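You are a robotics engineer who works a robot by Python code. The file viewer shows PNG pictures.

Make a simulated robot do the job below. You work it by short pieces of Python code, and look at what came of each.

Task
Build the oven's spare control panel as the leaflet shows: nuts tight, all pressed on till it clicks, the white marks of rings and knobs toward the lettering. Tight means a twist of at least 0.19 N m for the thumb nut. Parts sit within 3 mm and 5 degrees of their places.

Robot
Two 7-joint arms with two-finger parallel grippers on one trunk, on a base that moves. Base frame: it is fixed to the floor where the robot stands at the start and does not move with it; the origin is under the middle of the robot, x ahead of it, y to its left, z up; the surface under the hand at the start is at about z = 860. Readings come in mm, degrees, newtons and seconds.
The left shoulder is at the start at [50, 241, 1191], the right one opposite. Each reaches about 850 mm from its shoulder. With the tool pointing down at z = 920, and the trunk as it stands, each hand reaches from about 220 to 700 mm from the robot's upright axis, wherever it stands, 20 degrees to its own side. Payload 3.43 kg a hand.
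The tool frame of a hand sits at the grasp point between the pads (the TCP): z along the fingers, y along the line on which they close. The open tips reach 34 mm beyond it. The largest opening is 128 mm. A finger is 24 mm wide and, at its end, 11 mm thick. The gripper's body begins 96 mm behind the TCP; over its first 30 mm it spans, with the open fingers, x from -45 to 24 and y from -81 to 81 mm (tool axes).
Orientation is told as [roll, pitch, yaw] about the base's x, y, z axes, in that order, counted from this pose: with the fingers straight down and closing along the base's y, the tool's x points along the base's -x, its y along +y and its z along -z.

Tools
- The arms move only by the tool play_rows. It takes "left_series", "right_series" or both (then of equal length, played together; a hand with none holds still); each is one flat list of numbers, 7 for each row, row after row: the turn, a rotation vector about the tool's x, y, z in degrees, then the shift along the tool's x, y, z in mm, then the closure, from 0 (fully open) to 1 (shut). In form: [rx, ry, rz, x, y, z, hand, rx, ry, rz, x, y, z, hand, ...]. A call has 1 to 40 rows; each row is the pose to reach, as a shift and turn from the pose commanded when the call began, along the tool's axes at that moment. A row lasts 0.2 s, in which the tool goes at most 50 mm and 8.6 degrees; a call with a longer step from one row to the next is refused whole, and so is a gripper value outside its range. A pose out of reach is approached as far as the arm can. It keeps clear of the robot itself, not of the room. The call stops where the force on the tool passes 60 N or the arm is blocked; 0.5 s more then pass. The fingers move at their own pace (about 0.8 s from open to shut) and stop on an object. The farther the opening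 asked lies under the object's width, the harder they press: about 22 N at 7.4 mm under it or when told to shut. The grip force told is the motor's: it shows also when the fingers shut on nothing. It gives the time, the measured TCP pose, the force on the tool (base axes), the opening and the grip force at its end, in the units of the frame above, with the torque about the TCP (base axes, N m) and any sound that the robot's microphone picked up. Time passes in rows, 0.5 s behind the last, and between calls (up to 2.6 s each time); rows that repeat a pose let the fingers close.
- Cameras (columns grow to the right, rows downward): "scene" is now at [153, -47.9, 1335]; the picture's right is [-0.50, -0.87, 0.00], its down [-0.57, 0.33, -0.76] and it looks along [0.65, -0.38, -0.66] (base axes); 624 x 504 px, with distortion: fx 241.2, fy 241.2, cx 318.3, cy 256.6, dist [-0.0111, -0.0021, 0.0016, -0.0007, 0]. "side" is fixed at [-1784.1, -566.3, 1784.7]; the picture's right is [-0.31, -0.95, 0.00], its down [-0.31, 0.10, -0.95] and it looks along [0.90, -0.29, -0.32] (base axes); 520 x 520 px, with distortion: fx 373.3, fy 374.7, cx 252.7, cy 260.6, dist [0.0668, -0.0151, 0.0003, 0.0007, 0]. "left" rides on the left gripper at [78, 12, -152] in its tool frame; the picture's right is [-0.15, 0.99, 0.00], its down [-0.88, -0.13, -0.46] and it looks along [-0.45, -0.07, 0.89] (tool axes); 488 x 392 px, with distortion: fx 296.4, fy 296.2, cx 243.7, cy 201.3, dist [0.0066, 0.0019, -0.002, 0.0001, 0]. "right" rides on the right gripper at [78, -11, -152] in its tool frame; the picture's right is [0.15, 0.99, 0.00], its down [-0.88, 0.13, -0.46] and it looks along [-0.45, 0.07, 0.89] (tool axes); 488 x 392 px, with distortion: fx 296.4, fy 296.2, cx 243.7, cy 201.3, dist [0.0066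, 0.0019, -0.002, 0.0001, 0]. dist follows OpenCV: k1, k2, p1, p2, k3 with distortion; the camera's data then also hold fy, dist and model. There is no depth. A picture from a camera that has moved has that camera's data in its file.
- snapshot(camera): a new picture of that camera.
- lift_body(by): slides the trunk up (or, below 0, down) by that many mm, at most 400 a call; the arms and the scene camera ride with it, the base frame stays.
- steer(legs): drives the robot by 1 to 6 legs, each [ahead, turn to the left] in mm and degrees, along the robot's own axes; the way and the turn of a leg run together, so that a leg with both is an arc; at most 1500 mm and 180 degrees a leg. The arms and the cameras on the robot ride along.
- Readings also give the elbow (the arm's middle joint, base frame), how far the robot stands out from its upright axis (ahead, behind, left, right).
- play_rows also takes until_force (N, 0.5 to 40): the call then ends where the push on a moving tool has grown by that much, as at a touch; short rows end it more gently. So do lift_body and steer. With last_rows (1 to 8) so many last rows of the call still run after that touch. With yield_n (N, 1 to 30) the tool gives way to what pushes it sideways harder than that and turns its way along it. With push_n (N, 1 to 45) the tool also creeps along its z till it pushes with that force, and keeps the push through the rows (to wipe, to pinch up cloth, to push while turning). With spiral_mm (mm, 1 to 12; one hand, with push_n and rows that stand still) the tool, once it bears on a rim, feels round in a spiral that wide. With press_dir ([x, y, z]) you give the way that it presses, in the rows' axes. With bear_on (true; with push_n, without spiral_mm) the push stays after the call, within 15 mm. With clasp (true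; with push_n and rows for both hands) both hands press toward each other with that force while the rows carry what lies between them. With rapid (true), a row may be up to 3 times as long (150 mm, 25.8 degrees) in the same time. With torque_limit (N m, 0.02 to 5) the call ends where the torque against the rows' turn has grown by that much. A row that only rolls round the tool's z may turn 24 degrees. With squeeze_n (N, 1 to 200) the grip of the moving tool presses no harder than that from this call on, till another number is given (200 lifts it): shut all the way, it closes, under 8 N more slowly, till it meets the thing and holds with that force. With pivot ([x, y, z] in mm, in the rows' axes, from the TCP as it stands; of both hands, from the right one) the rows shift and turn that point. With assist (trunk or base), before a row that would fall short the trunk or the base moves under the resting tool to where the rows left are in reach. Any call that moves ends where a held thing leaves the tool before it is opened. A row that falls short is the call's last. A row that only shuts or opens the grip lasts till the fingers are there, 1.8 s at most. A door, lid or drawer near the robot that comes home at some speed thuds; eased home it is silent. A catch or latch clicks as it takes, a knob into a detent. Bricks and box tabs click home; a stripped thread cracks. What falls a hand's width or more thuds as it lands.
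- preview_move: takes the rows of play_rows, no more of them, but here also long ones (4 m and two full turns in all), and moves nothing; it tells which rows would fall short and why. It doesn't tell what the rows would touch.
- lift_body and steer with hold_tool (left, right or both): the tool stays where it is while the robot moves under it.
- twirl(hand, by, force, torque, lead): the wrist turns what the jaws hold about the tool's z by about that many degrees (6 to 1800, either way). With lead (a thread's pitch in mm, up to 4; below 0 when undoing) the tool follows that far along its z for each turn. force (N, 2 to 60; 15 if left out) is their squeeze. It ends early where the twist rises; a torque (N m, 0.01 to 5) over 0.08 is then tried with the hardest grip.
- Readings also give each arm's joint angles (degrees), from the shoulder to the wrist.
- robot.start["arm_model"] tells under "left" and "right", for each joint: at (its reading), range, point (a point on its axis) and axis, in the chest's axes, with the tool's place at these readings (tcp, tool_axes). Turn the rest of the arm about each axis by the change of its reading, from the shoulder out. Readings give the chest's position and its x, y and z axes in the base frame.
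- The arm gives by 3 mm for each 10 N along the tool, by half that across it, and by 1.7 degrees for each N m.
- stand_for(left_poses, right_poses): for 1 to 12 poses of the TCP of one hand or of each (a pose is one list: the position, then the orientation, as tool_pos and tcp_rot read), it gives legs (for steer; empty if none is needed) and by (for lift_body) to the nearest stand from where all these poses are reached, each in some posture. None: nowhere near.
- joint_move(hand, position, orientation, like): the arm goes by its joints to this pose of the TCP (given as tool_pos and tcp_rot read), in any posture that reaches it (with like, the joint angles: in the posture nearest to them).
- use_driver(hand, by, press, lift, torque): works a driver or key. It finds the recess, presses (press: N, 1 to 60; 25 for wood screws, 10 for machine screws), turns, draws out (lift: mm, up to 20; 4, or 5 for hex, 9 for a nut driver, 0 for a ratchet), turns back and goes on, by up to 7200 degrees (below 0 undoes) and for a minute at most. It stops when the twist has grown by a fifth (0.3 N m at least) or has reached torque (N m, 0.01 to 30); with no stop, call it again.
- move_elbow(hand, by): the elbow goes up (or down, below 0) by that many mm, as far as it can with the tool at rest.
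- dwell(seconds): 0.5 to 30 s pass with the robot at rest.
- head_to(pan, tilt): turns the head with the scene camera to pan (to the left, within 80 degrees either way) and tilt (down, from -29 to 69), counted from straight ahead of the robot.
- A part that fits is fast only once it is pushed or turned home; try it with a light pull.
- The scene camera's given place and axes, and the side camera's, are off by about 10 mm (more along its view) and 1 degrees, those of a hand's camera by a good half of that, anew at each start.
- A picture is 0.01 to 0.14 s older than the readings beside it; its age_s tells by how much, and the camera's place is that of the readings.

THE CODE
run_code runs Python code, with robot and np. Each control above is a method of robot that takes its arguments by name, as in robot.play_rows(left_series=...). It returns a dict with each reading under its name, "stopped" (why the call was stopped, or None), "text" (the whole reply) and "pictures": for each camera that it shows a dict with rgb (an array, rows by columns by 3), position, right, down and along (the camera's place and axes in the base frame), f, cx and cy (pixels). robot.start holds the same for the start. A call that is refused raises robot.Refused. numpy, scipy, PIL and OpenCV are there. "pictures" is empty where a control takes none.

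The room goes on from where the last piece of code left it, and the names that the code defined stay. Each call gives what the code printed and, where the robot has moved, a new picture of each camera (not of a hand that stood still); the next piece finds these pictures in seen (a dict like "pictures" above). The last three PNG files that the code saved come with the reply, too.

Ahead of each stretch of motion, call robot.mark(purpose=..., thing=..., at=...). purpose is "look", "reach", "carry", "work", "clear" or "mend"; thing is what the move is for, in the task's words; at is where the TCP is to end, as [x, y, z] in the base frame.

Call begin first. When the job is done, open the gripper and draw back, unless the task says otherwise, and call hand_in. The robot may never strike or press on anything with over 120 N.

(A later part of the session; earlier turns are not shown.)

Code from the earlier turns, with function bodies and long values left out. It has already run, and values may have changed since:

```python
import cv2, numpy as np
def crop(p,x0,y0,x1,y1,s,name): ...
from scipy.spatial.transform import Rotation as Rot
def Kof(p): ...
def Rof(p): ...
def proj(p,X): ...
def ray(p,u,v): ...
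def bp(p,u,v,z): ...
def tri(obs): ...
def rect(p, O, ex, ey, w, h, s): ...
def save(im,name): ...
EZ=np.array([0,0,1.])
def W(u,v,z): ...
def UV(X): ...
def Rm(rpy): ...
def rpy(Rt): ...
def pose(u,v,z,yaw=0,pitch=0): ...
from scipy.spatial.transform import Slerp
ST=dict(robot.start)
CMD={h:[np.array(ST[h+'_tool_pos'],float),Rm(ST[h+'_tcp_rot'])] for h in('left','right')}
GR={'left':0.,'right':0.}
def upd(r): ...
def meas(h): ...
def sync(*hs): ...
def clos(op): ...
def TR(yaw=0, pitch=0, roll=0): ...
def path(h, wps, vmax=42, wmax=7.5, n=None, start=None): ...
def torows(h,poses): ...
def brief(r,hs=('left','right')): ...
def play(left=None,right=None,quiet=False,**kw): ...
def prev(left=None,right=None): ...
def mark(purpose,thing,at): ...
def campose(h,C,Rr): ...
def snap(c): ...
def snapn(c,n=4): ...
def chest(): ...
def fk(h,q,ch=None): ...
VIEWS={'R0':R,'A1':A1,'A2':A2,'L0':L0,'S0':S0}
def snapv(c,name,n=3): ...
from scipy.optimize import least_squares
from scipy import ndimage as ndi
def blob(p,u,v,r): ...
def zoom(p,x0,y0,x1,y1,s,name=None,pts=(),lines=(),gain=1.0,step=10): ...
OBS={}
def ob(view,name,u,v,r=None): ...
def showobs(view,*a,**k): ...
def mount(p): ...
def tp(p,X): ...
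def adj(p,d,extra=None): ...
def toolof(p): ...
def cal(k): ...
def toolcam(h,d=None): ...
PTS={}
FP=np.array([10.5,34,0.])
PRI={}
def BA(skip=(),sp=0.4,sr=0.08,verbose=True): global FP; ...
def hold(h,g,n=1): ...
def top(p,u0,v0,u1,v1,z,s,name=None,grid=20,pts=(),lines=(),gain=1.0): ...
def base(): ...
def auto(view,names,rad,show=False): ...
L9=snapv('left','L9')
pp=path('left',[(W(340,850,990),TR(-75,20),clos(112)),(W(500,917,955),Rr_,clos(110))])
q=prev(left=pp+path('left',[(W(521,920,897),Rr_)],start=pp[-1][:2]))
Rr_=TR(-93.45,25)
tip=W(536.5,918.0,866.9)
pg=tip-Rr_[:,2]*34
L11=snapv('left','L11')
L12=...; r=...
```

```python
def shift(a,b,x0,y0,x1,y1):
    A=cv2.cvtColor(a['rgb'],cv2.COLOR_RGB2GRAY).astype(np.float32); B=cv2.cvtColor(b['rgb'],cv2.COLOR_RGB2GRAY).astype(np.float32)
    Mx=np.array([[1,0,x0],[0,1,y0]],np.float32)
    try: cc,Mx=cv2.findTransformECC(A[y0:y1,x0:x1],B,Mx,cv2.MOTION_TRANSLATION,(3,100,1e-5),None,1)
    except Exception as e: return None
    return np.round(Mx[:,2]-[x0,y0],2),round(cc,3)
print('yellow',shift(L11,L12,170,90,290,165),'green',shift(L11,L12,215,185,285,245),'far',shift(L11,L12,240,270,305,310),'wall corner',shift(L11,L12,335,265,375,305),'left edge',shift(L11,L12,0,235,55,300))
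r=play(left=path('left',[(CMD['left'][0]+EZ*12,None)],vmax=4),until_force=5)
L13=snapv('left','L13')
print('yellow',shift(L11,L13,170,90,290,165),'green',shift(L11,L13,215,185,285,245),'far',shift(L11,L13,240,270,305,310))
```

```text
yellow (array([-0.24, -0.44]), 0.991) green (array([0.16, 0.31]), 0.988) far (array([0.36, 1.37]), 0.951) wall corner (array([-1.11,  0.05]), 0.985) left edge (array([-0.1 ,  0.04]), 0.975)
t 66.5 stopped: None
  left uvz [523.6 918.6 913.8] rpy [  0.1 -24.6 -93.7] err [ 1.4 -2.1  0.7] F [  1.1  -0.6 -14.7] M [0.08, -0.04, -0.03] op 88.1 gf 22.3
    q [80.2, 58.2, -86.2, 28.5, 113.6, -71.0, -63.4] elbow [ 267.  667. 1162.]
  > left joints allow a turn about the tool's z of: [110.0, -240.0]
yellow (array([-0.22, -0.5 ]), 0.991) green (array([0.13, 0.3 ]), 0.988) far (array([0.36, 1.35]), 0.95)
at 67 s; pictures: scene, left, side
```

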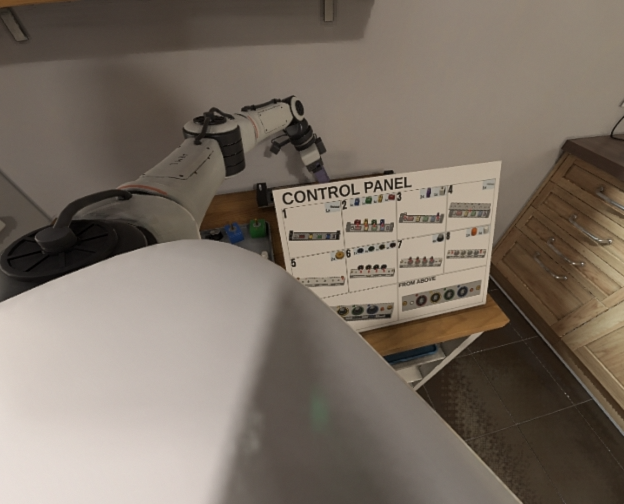

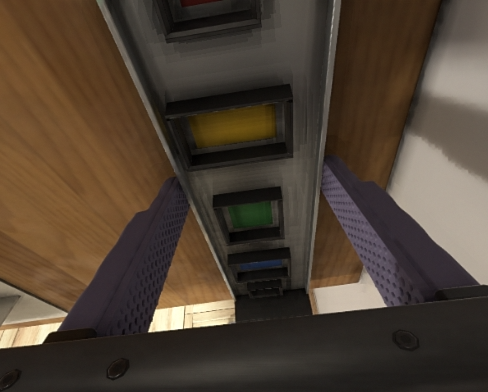

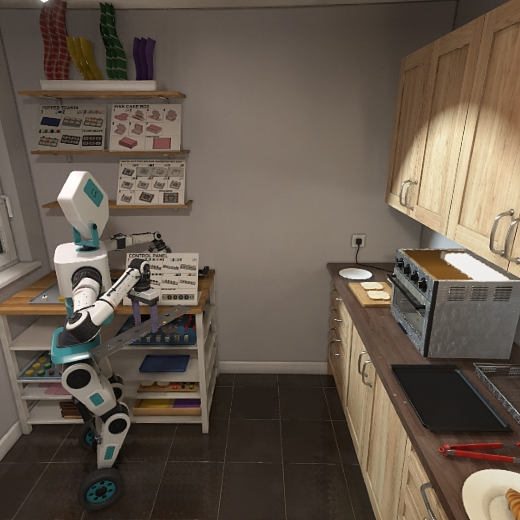

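```python
def spath(h,wps,vmax=20,wmax=3,ramp=3,start=None):
    # like path, with longer ramps for heavy or delicate loads
    fine=path(h,wps,vmax=vmax/10,wmax=wmax/10,start=start); p0,R0_=start or CMD[h]
    fine=[(p0,R0_,GR[h])]+fine; T=(len(fine)-1)/10
    N=int(np.ceil(T+ramp)); w=np.ones(N)
    for i in range(min(ramp,N//2)): w[i]=w[-1-i]=(i+1)/(ramp+1)
    s=np.cumsum(w)/w.sum()*(len(fine)-1); out=[]
    for x in s:
        i=min(int(x),len(fine)-2); a=x-i
        Rr=Slerp([0,1],Rot.from_matrix([fine[i][1],fine[i+1][1]]))(min(a,1)).as_matrix()
        out.append((fine[i][0]*(1-a)+fine[i+1][0]*a,Rr,fine[i][2]*(1-a)+fine[i+1][2]*a))
    return out
mark('carry','rail',W(48,588,902))
pp=spath('left',[(W(285,892,920),TR(-92,24.8))],vmax=24)
r=play(left=pp)
L14=snapv('left','L14'); print(shift(L11,L14,170,90,290,165),shift(L11,L14,240,270,305,310))
if not r['stopped']:
    r=upd(robot.steer(legs=[[0,26]],hold_tool='left')); sync(); brief(r); print(base())
    L15=snapv('left','L15'); print(shift(L11,L15,170,90,290,165),shift(L11,L15,240,270,305,310))
```

```text
t 69.7 stopped: None
  left uvz [285.2 891.2 919.4] rpy [ -0.2 -24.9 -92. ] err [ 0.2 -0.8 -0.6] F [ -0.8   0.8 -15.3] M [0.18, -0.09, 0.02] op 88.1 gf 21.9
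    q [72.2, 99.7, -89.0, 66.0, 123.7, -65.8, -69.7] elbow [  54.  631. 1203.]
  > left joints allow a turn about the tool's z of: [100.0, -240.0]
(array([-0.36, -0.67]), 0.931) (array([0.29, 0.54]), 0.938)
t 74.1 stopped: None
  left uvz [281.6 891.1 919.3] rpy [ -0.1 -25.3 -91.4] err [0. 0. 0.] F [  0.7   0.7 -14.6] M [0.16, -0.08, 0.0] op 88.1 gf 22.2
    q [80.2, 52.5, -83.4, 41.7, 110.4, -74.1, -67.9] elbow [  59.  618. 1164.]
  right uvz [ 727.5   74.2 1055.3] rpy [-0.1 -0.  -5.8] err [0. 0. 0.] F [-0.2  0.2 -3. ] M [0.0, -0.01, 0.01] op 87.7 gf 21.9
    q [-41.5, 79.4, 70.0, 136.1, 105.2, -114.8, 7.2] elbow [ 713. -196. 1160.]
(array([266.6, 122.4]), -39.0)
(array([-0.45, -0.56]), 0.921) (array([ 0.4 , -0.01]), 0.969)
at 74 s; pictures: scene, right, left, side
```

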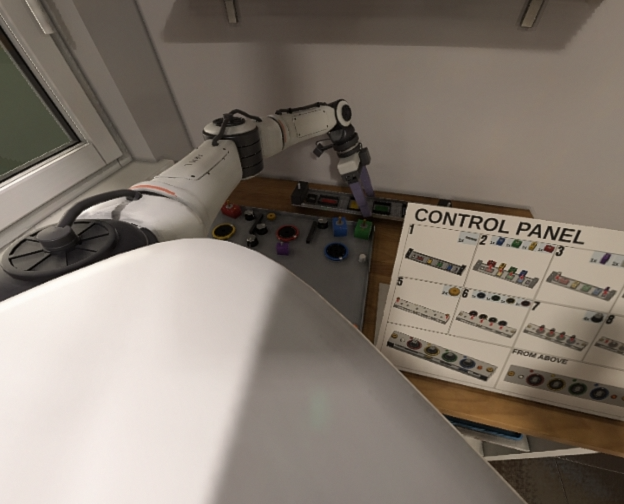

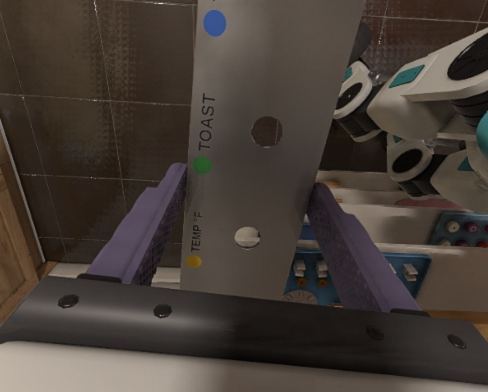

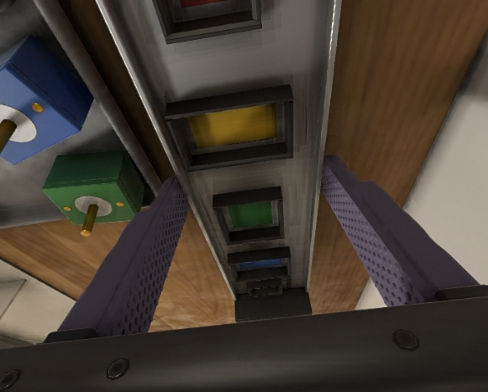

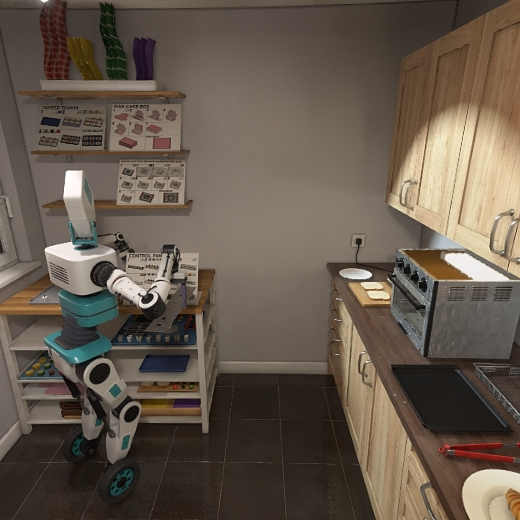

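```python
Rl=TR(-90.3,24.9)
pp=spath('left',[(W(272,889,965),TR(-91,25)),(W(160,795,988),None),(W(62,690,986),Rl),(W(48.5,596,972),None),(W(48,588,922),None)],vmax=24)
q=prev(left=pp)
if 'every row' in q['text']:
    r=play(left=pp)
    L16=snapv('left','L16'); print(shift(L11,L16,170,90,290,165),shift(L11,L16,240,270,305,310))
    r=upd(robot.head_to(pan=15,tilt=52))
    S4=snapv('scene','S4')
    zoom(L16,0,0,488,330,3,name='a.png',gain=1.3,step=20)
    top(cal('S4'),-240,420,400,860,880,2.2,'b.png');
```

```text
24 rows: every row is in reach
t 79.9 stopped: None
  left uvz [ 48.5 586.5 920.9] rpy [  0.2 -25.2 -90.5] err [ 0.5 -1.5 -1.1] F [ -0.6  -0.5 -15. ] M [0.13, -0.07, -0.03] op 88.1 gf 22.2
    q [84.4, 129.5, -99.8, 123.9, 108.2, -63.8, -64.9] elbow [-198.  333. 1206.]
  > left joints allow a turn about the tool's z of: [110.0, -280.0]
(array([0.25, 0.15]), 0.919) (array([-0.15, -0.15]), 0.936)
at 81 s; pictures: scene, left, side, a.png, b.png
```

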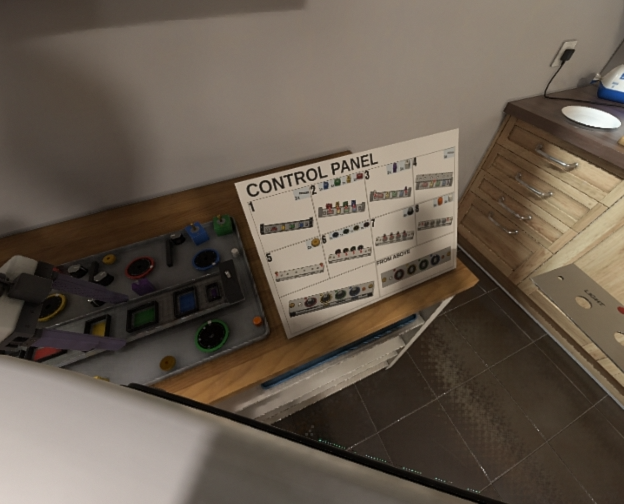

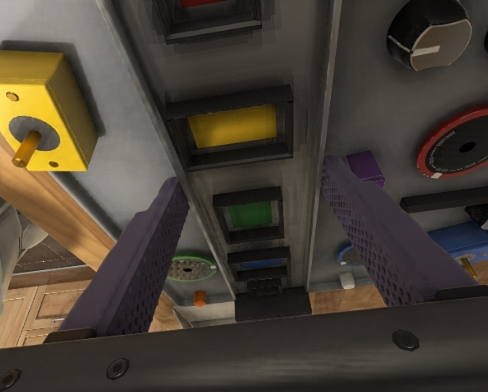

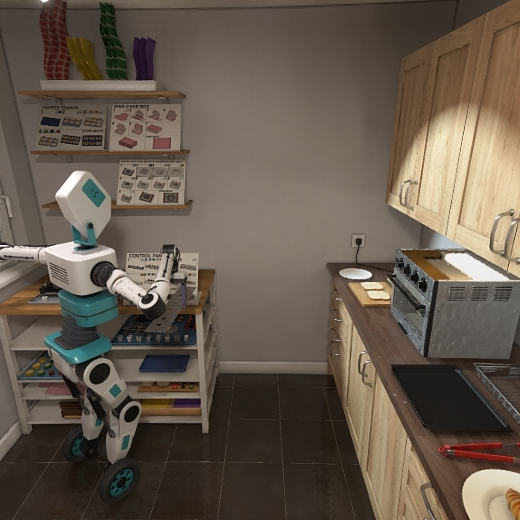

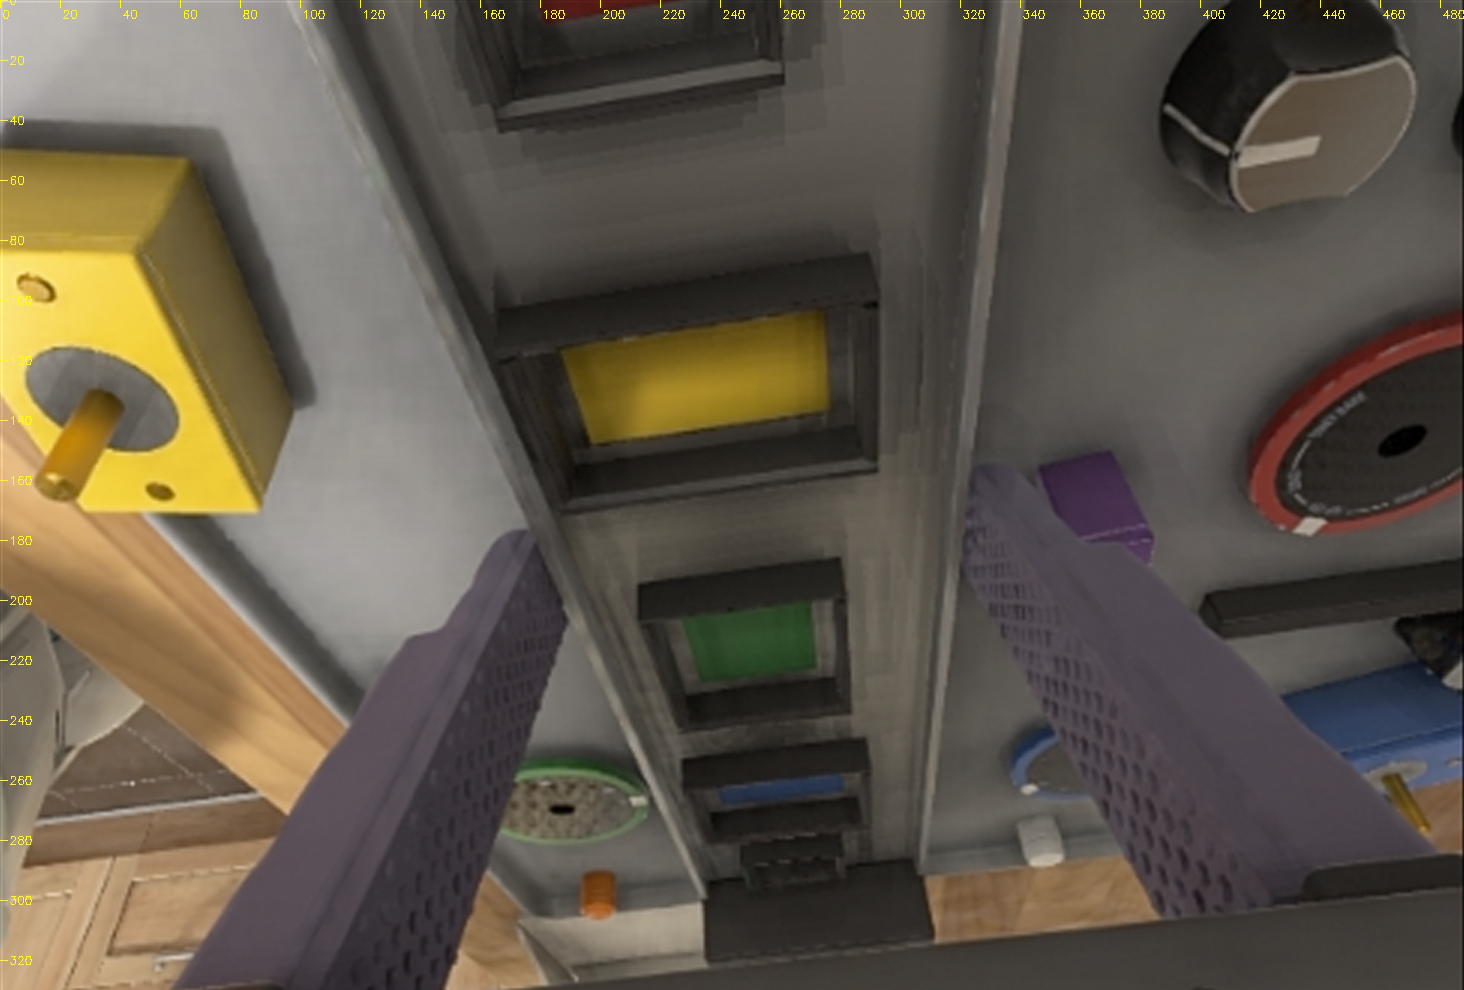

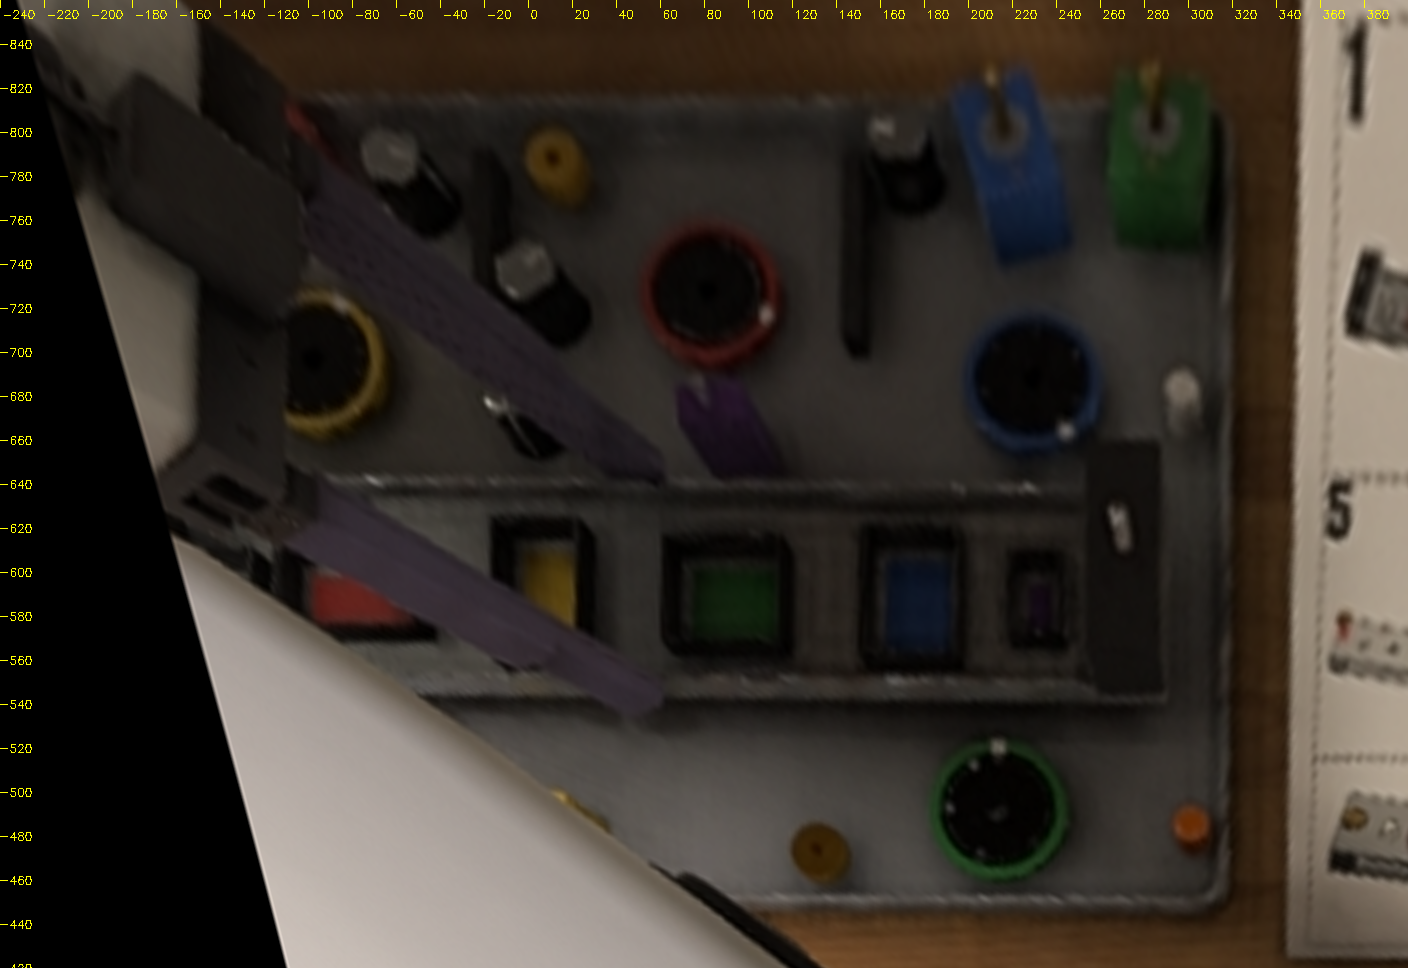

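```python
r=play(left=spath('left',[(W(50,588,908),None)],vmax=8,ramp=1),quiet=True)
r=play(left=path('left',[(W(50,588,893),None)],vmax=3),until_force=14)
```

```text
t 84.0 stopped: stopped in row 5 (left hand): the force on the tool changed by as much as was asked; the commanded pose now lies on the row's line, as far along as the tool got
  left uvz [ 50.  587.5 900.9] rpy [ -0.3 -25.3 -90.3] err [0. 0. 0.] F [ -0.9  -0.1 -12.4] M [0.11, 0.15, -0.12] op 88.1 gf 21.8
    q [84.1, 127.6, -103.6, 122.6, 107.2, -60.3, -65.7] elbow [-198.  344. 1206.]
  > left joints allow a turn about the tool's z of: [110.0, -280.0]
  > stopped in row 5 (left hand): the force on the tool changed by as much as was asked; the commanded pose now lies on the row's line, as far along as the tool got
at 84 s; pictures: scene, left, side
```

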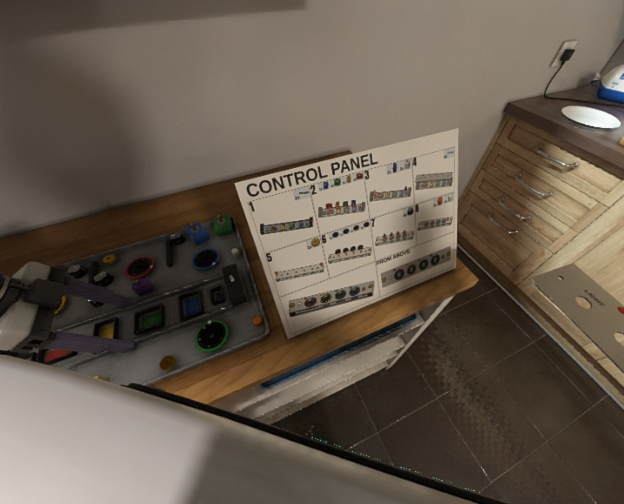

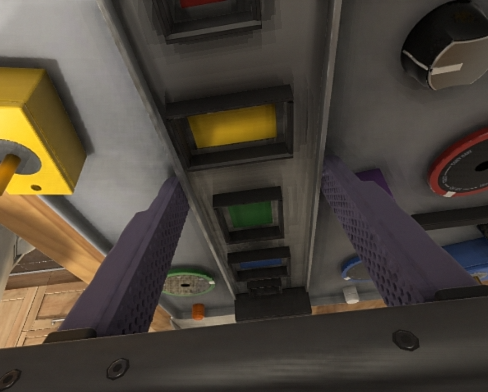

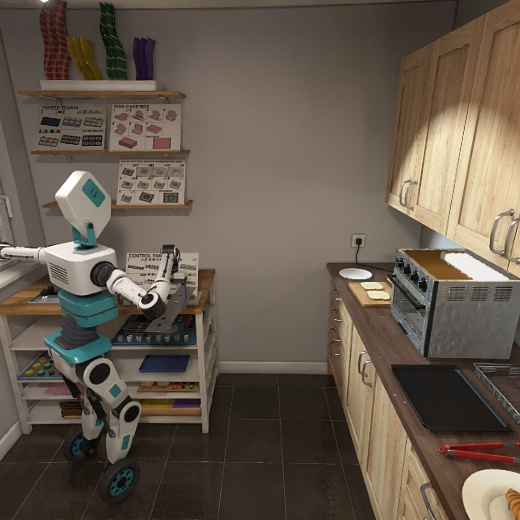

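```python
mark('clear','rail',W(45,590,960))
p0=CMD['left'][0]
r=play(left=[(p0-EZ*1.2,CMD['left'][1],1.0),(p0-EZ*1.2,CMD['left'][1],clos(102)),(p0-EZ*1.2,CMD['left'][1],clos(102))],quiet=True)
print(ST['left_opening'],ST['left_wrist_force'])
mark('reach','blue switch',W(222,788,910))
r=play(left=path('left',[(W(46,588,950),TR(-88,22),clos(104)),(W(60,610,1040),TR(-15,0),clos(128))]))
L17=snapv('left','L17')
zoom(L17,0,0,488,330,3,name='a.png',gain=1.3,step=20);
```

```text
102.0 [0.1, 0.5, 0.3]
t 88.7 stopped: None
  left uvz [  59.6  608.8 1038.7] rpy [  0.3  -0.3 -14.5] err [-0.4 -1.2 -1.3] F [-0.  -1.1  0. ] M [0.0, -0.01, -0.02] op 128.0 gf 0.0
    q [61.1, 115.8, -52.7, 127.2, 105.7, -91.0, 40.0] elbow [-173.  417. 1266.]
  > left joints allow a turn about the tool's z of: [210.0, -150.0]
at 89 s; pictures: scene, left, side, a.png
```

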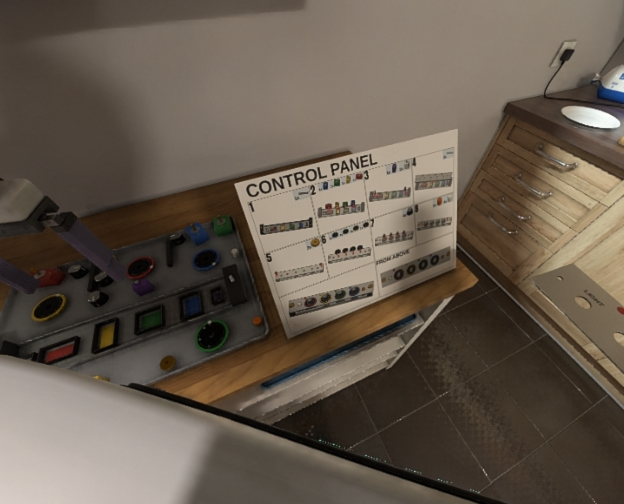

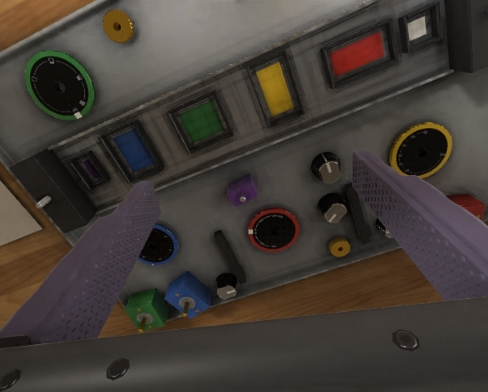

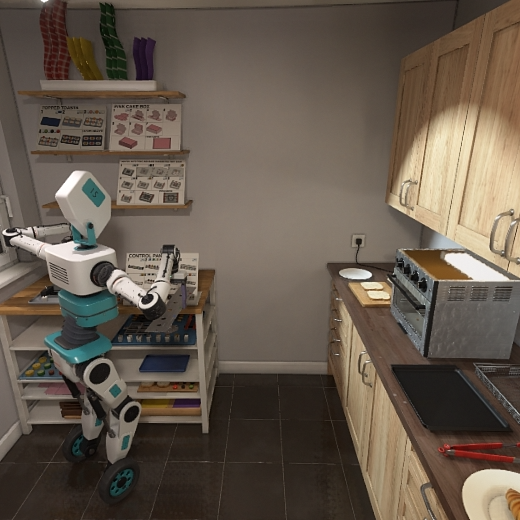

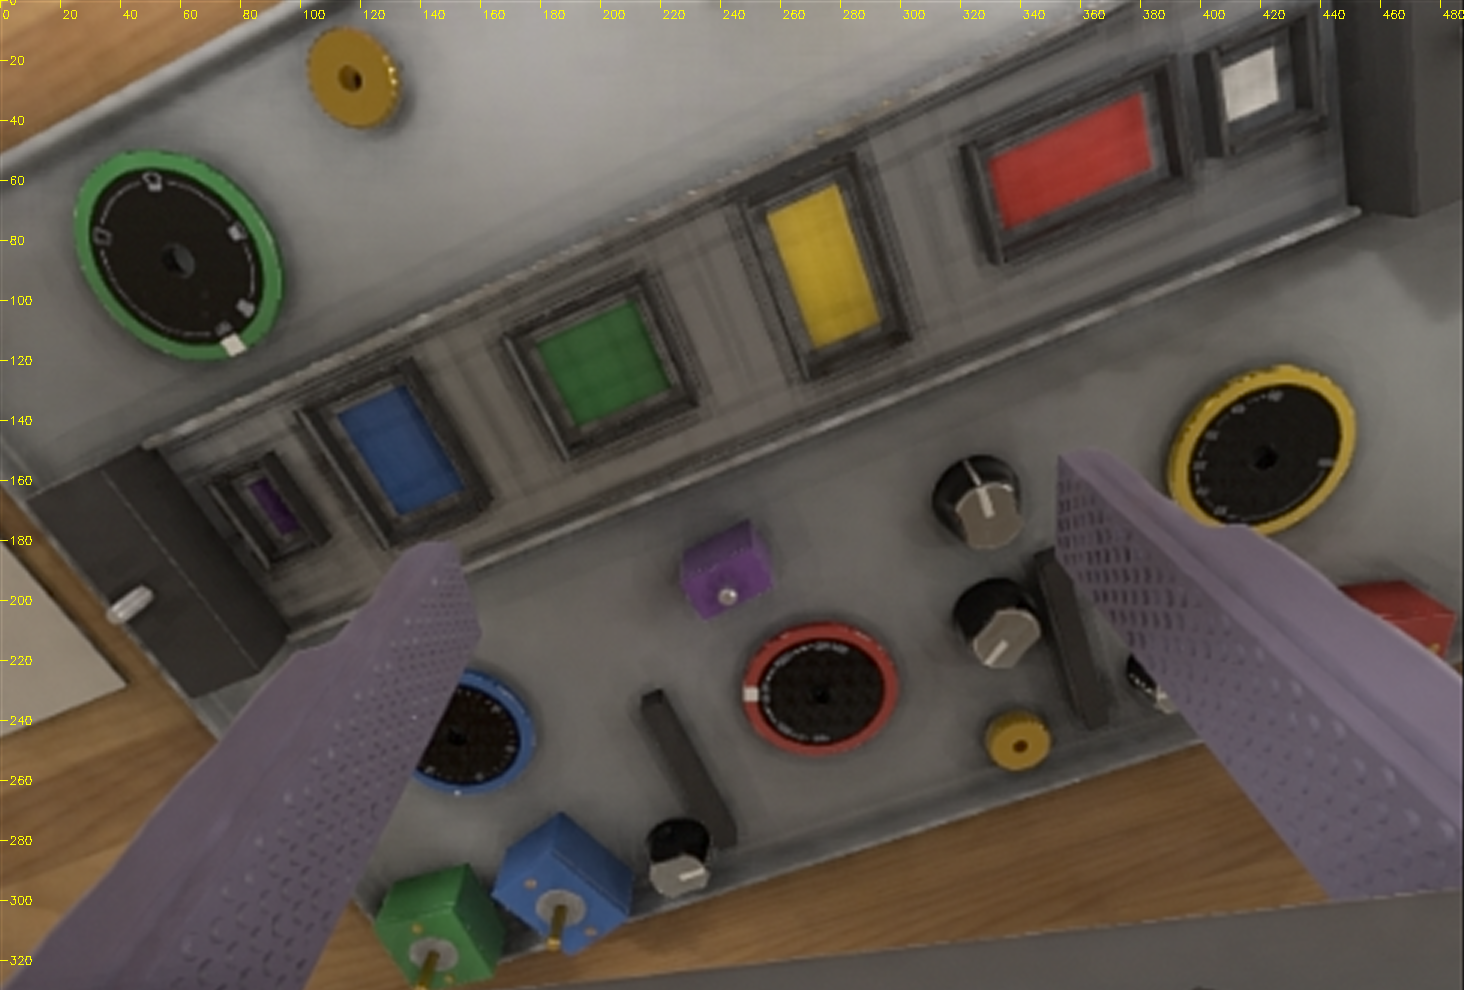

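```python
del OBS[('L4','mG')],OBS[('L3','mG')],OBS[('L2','mG')],OBS[('S2','mG')]; PTS.pop('mG'); PRI.pop('mG')
for n,u,v,r_ in [('nutA',116.6,26,3.6),('nutB',340,248.6,2.2),('mR',250.3,231.3,2.2),('gs1',139,309.5,1.8),('bs1',177,294.4,2),('mG2',78,115,3.2),('bulb',242.6,198.6,3)]: ob('L17',n,u,v,r_)
ob('L9','bs1',266.3,147,2.6); ob('L9','bs2',305,156,2.5); ob('L9','gs2',261.5,208.7,2); ob('R1','bs1',275.3,230.7,1.4); ob('R1','bs2',291.7,241.5,1.2); ob('R1','bulb',332.5,147,2.6)
ob('L8','mG2',257,223.7,4.2); ob('L8','nutA',392.3,134.3,5.5)
ob('L16','ys1',12,96,5);ob('L16','ys2',53.3,163.7,3.8);ob('L16','mR',436.3,175.3,3.5);ob('L16','mG2',212.7,267,2)
ob('L5','mB',130.3,246,3.8); ob('L5','nutA',477.5,169,5.5); ob('L7','mB',106,174,4.5); ob('L7','bs1',36.5,295.3,2.8)
PRI['mG2']=(870.9,0.7)
ns=BA(sp=0.7,sr=0.1)
for n in ns:
    if n[0] not in 'dh': print(n,np.round(UV(PTS[n]),1))
def samp(img,xy):
    return np.stack([ndi.map_coordinates(img[...,k],[xy[...,1],xy[...,0]],order=1,mode='nearest') for k in range(img.shape[2])],-1)
def edgefit(views,model,x0,ranges=(4,2.5,1.5,1.5),prior=None,minstr=6,verbose=True,camfn=None,mask=None):
    # model(x,view)-> (N,3) points,(N,3) tangents ; optional third: (N,3) wanted colour step along +normal or None
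    x=np.array(x0,float)
    for rg in ranges:
        data=[]
        for vi,c in enumerate(views):
            c_=camfn(x,vi) if camfn else c
            m=model(x,vi); X,T=m[0],m[1]
            uv=proj(c_,X); t=proj(c_,X+T*0.5)-uv; t/=np.linalg.norm(t,axis=1)[:,None]+1e-9; nrm=np.c_[-t[:,1],t[:,0]]
            s=np.arange(-rg-1,rg+1.01,0.25); img=c['rgb'].astype(float)
            pr=sum(samp(img,uv[:,None]+s[None,:,None]*nrm[:,None]+k*t[:,None]) for k in(-1,0,1))/3
            g=ndi.gaussian_filter1d(pr,2.2,axis=1,order=1,mode='nearest')*4
            if len(m)>2 and m[2] is not None: gm=np.abs(np.einsum('ijk,ik->ij',g,m[2]))
            else: gm=np.linalg.norm(g,axis=2)
            gm[:,:3]=0; gm[:,-3:]=0; j=gm.argmax(1); ii=np.arange(len(j))
            a,b,cc=gm[ii,np.maximum(j-1,0)],gm[ii,j],gm[ii,np.minimum(j+1,len(s)-1)]
            off=s[j]+0.25*0.5*(a-cc)/(a-2*b+cc-1e-9)
            ok=(b>minstr)&(a>0)&(cc>0)&(uv[:,0]>3)&(uv[:,0]<img.shape[1]-4)&(uv[:,1]>3)&(uv[:,1]<img.shape[0]-4)
            if c.get('cam') in('left','right'): ok&=~occl(c,uv)
            if mask: ok&=mask(vi,uv)
            data.append((uv+off[:,None]*nrm,nrm,ok))
        def res(x):
            out=[]
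            for vi,c in enumerate(views):
                c_=camfn(x,vi) if camfn else c
                tg,nrm,ok=data[vi]; out.append((((proj(c_,model(x,vi)[0])-tg)*nrm).sum(1))[ok])
            if prior: out.append(np.ravel(prior(x)))
            return np.concatenate(out)
        s_=least_squares(res,x,loss='cauchy',f_scale=0.5,x_scale='jac'); x=s_.x
    n=sum(d[2].sum() for d in data); e=s_.fun[:n]
    if verbose: print('  edgefit n',n,'of',sum(len(d[2]) for d in data),'med',round(float(np.median(np.abs(e))),2),'inl',round(float((np.abs(e)<0.8).mean()),2))
    return x
def fingerpolys(c):
    op=c.get('op',None); h=c['cam']; tc=toolcam(h); out=[]
    if op is not None:
        for sy in(-1,1):
            y0=op/2+FP[2]/2
            pts=[[x,sy*(y0+t),z] for x,t,z in [(12,0,36.5),(-12,0,36.5),(12,11,36.5),(-12,11,36.5),(13,0,-70),(-13,0,-70),(13,20,-70),(-13,20,-70),(13,16,-5),(-13,16,-5)]]
            out.append(cv2.convexHull(proj(tc,pts).astype(np.float32))[:,0])
    out.append(np.array([[0,344],[488,296],[488,392],[0,392]],np.float32) if h=='left' else np.array([[0,268],[488,322],[488,392],[0,392]],np.float32))
    return out
def occl(c,uv,mg=2):
    o=np.zeros(len(uv),bool)
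    for P_ in fingerpolys(c): o|=np.array([cv2.pointPolygonTest(P_.astype(np.float32),(float(a),float(b)),True)>-mg for a,b in uv])
    return o
def segs(ps,step=2.0,ns=None,trim=0.08):
    X=[];T=[]
    for i,(a,b) in enumerate(ps):
        a=np.array(a,float);b=np.array(b,float); n=ns if isinstance(ns,int) else ns[i]
        s=np.linspace(trim,1-trim,n); X.append(a+np.outer(s,b-a)); T.append(np.tile((b-a)/np.linalg.norm(b-a),(n,1)))
    return np.vstack(X),np.vstack(T)
def rectW(u,v,z,a,b,yaw):
    c,s=np.cos(np.radians(yaw)),np.sin(np.radians(yaw))
    return [W(u+c*x-s*y,v+s*x+c*y,z) for x,y in[(-a/2,-b/2),(a/2,-b/2),(a/2,b/2),(-a/2,b/2)]]
def loop(P_): return [(P_[i],P_[(i+1)%len(P_)]) for i in range(len(P_))]
L17['op']=128; L9['op']=114.7
top(cal('L17'),-200,530,60,650,864.5,5.6,'a.png',grid=10,gain=1.5); top(cal('L17'),50,530,310,650,864.5,5.6,'b.png',grid=10,gain=1.5);
```

```text
left [-6.32 -3.85  7.44  0.15 -0.18 -0.16] +- [0.45 0.62 0.7  0.11 0.1  0.09]
right [ -4.77  -4.95 -13.23  -0.19  -0.34  -0.08] +- [0.55 0.7  0.79 0.13 0.12 0.1 ]
scene [ -5.55  -4.2  -11.44   0.14   0.58  -0.44] +- [2.37 2.76 1.65 0.24 0.21 0.17]
finger [11.42 36.63  2.99] cost 50.5
A1 rms 0.02 max 0.03 [ 0.06  0.09 -0.03  0.01 -0.01 -0.01]
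L0 rms 0.1 max 0.24 [-0.42 -0.37 -0.07 -0.1   0.07 -0.01]
L16 rms 0.07 max 0.14 [-0.46 -0.82  0.29 -0.07  0.03  0.04]
L17 rms 0.09 max 0.18 [ 0.1   0.06  0.11  0.01 -0.01 -0.06]
L2 rms 0.1 max 0.24 [-0.03  0.69  0.1   0.08 -0.    0.05]
L3 rms 0.13 max 0.33 [-0.13  0.57 -0.41  0.1  -0.04 -0.  ]
L4 rms 0.18 max 0.3 [ 0.98 -1.16  0.07 -0.05 -0.05 -0.02]
L5 rms 0.04 max 0.05 [-0.41 -0.8   0.35 -0.05  0.04  0.02]
L7 rms 0.07 max 0.13 [-0.64 -0.29 -0.17 -0.03  0.03  0.01]
L8 rms 0.03 max 0.04 [ 0.25 -0.19 -0.07 -0.02 -0.02 -0.01]
L9 rms 0.08 max 0.17 [ 0.38 -0.22 -0.37 -0.02 -0.03 -0.03]
R0 rms 0.28 max 0.75 [ 0.16 -0.02  0.28 -0.02  0.01 -0.01]
R1 rms 0.23 max 0.79 [ 0.68  0.21 -0.04 -0.01 -0.08 -0.05]
R2 rms 0.1 max 0.24 [-0.07 -0.14  0.29  0.02  0.01 -0.01]
R3 rms 0.13 max 0.34 [ 0.41  0.2  -0.77  0.02 -0.06  0.09]
S0 rms 0.16 max 0.6 [ 0.01  0.03 -0.05  0.01 -0.   -0.01]
S2 rms 0.08 max 0.21 [-0.06 -0.07  0.01 -0.01  0.01  0.  ]
F rms 0.4 max 1.03 
nutA [129.8 477.  875.2]
mB [243.6 672.1 871.2]
mR [104.9 726.6 871. ]
nutB [  8.7 793.8 875.7]
mY [-92.5 732.1 870.7]
ys1 [-22.7 488.4 892.2]
ys2 [ 18.2 479.5 892.2]
wpin [-118.3  488.   894.8]
gs1 [285.7 769.4 893.4]
wcap [297.4 683.1 877.2]
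bs1 [226.2 765.9 893. ]
mG2 [212.  526.1 871.2]
bulb [ 90.1 667.2 899.1]
bs2 [209.8 794.3 908. ]
at 89 s; pictures: a.png, b.png
```

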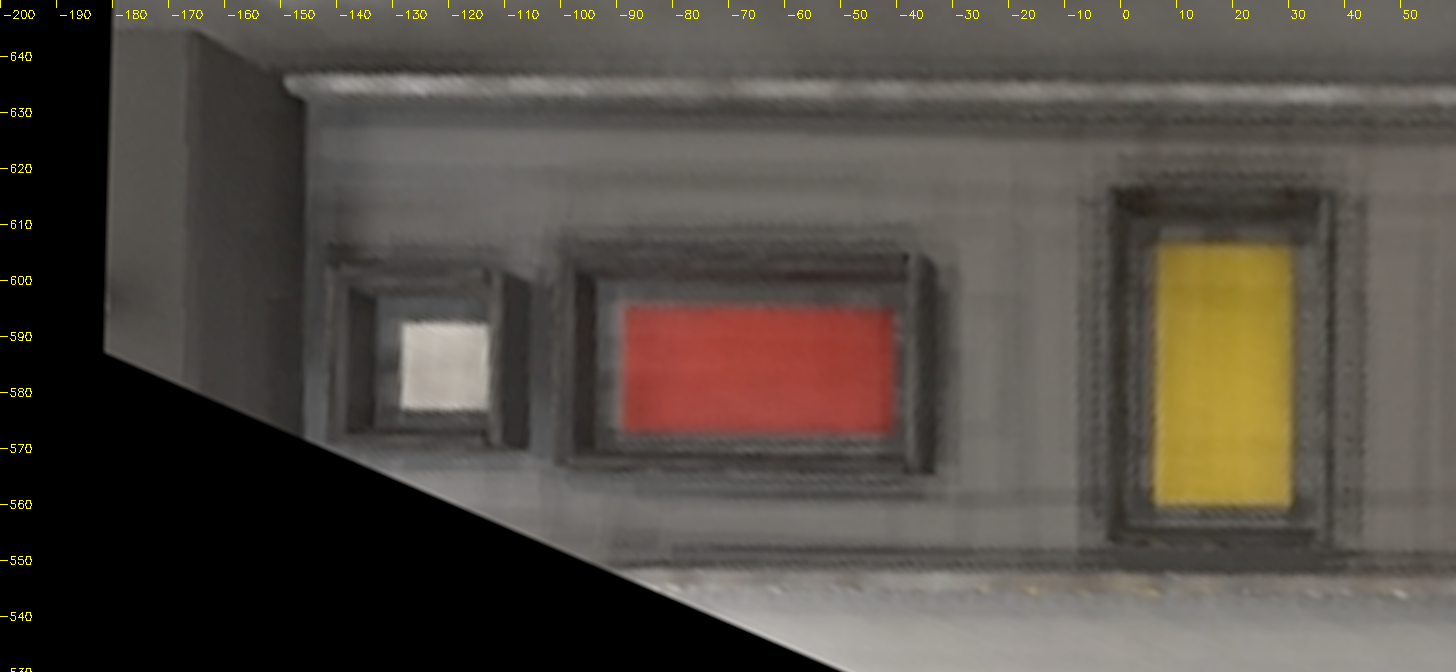

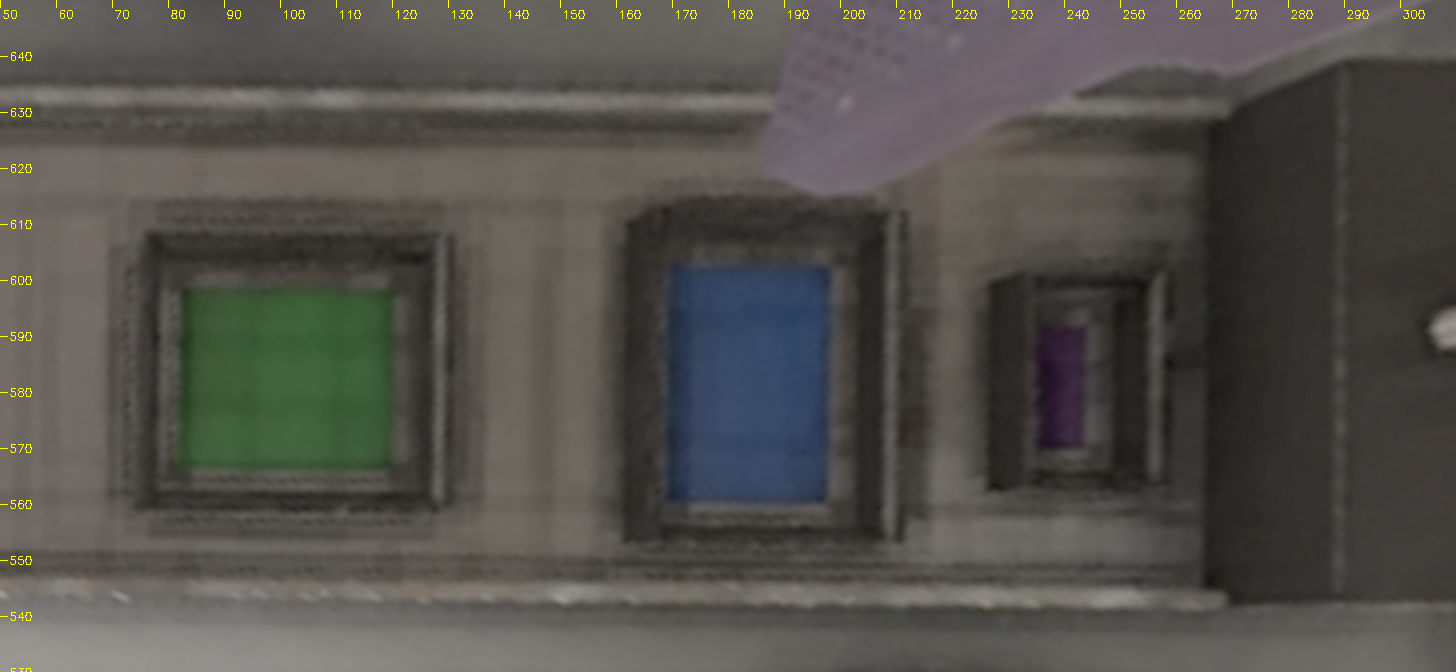

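```python
del OBS[('R1','bs2')]; PTS.pop('bs2')
ns=BA(sp=0.7,sr=0.1,verbose=False)
ax=(PTS['h1']-PTS['h0']); print('stud holes',np.linalg.norm(ax)); ax/=np.linalg.norm(ax); mid=(PTS['h1']+PTS['h0'])/2; sd=np.cross(EZ,ax)
for n in('dR','dY','dG','dB','hY','hG'): print(n,np.round([(PTS[n]-mid)@ax,(PTS[n]-mid)@sd],2))
c=cal('L0')
for n in('hB','hP'):
    X=bp(c,*OBS[('L0',n)],866.5); print(n,np.round([(X-mid)@ax,(X-mid)@sd],2))
c=cal('R1')
for n,uv in(('hR',(228.3,126.8)),('hW',(196.7,149.7))):
    X=bp(c,*uv,873.8); print(n,np.round([(X-mid)@ax,(X-mid)@sd],2))
PATCH=dict(white=(-120.5,584.7,16,16),red=(-64.7,584.2,48,23),yellow=(18.3,583.2,24.5,47),green=(101,582.3,38,32.5),blue=(183.7,581.4,29,42.5))
c=cal('L17')
for z in(866.5,):
  for n,(u,v,a,b) in PATCH.items():
    x=edgefit([c],lambda x,vi:segs(loop(rectW(x[0],x[1],z,x[2],x[3],x[4])),ns=14),[u,v,a,b,-0.6],ranges=(2,1.5,1.5),verbose=False); print(z,n,np.round(x,2))
top(cal('L9'),140,730,330,830,892.6,7.5,'a.png',grid=10,gain=1.4);
top(cal('L2'),-160,455,50,520,892.4,7,'b.png',grid=10,gain=1.2);
```

```text
stud holes 440.8676962543424
dR [-152.06   34.2 ]
dY [-69.12  34.35]
dG [12.86 34.28]
dB [94.91 34.41]
hY [-40.95  -4.26]
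hG [40.87 -4.89]
hB [124.19  -2.02]
hP [178.14  -2.16]
hR [-123.06   -4.38]
hW [-178.91   -4.85]
866.5 white [-119.55  584.29   15.29   15.15   -0.71]
866.5 red [-64.08 583.75  47.99  22.04  -0.8 ]
866.5 yellow [ 1.8490e+01  5.8273e+02  2.3850e+01  4.5800e+01 -4.7000e-01]
866.5 green [100.66 582.11  37.98  32.09  -0.63]
866.5 blue [182.65 581.01  28.59  41.87  -0.62]
at 89 s; pictures: a.png, b.png
```

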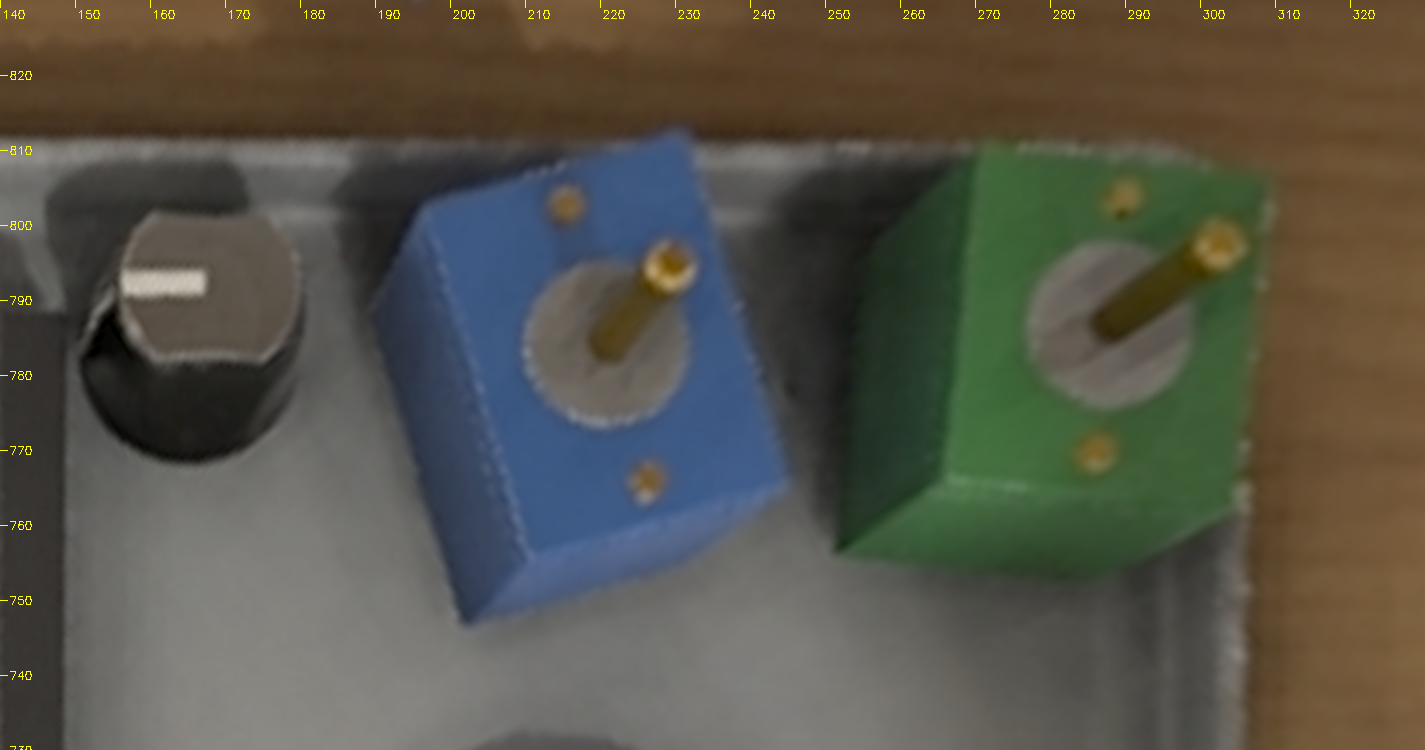

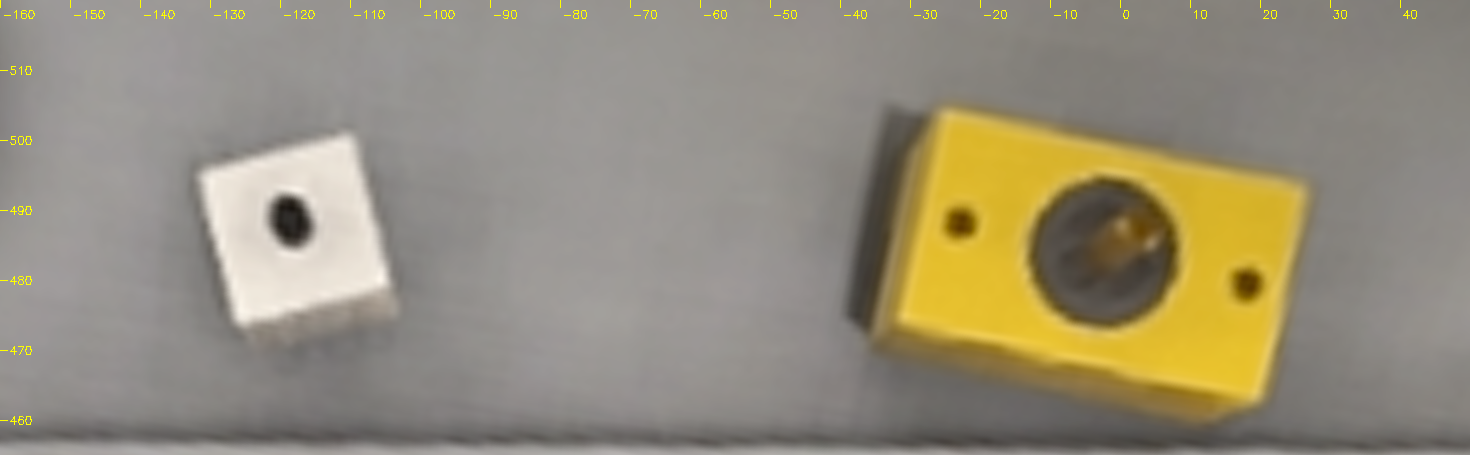

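```python
RAIL=dict(u=59.45,v=586.9,yaw=-0.62,z=867.0)
SLOT=dict(white=-179,red=-123,yellow=-41,green=41,blue=123,purple=179)
SIZE=dict(white=(23,23),red=(56,30),yellow=(32,54),green=(46,40),blue=(36.5,50),purple=(17,30))
def RL(a,b,z):
    c_,s_=np.cos(np.radians(RAIL['yaw'])),np.sin(np.radians(RAIL['yaw'])); return W(RAIL['u']+c_*a-s_*b,RAIL['v']+s_*a+c_*b,z)
def snapv(c,name,n=3):
    p=snapn(c,n)
    if c in('left','right'): p['tool']=meas(c); p['op']=ST[c+'_opening']; p['cmd']=[x.copy() for x in CMD[c]]; p['fk']=fk(c,ST[c+'_joint angles'])[:2]
    p['cam']=c; VIEWS[name]=p; return p
mark('reach','blue switch',W(220.8,784.3,913))
r=play(left=path('left',[(W(190,755,1005),TR(10),clos(62)),(W(220.8,784.3,958),TR(16.1),clos(48))]))
L18=snapv('left','L18')
c=cal('L18')
top(c,140,730,330,830,892.6,7.5,'a.png',grid=10,gain=1.4,pts=[UV(c['tool'][0]),UV(PTS['bs1']),UV(PTS['gs1'])]);
```

```text
t 90.7 stopped: None
  left uvz [220.6 781.1 957.5] rpy [ 0.2 -0.5 16.3] err [-0.2 -3.2 -0.5] F [-0.   0.7 -0.7] M [0.0, -0.03, 0.01] op 47.7 gf 0.1
    q [60.0, 62.4, -47.5, 85.0, 74.4, -103.9, 70.9] elbow [  -4.  595. 1128.]
  > left joints allow a turn about the tool's z of: [240.0, -100.0]
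at 91 s; pictures: scene, left, side, a.png
```

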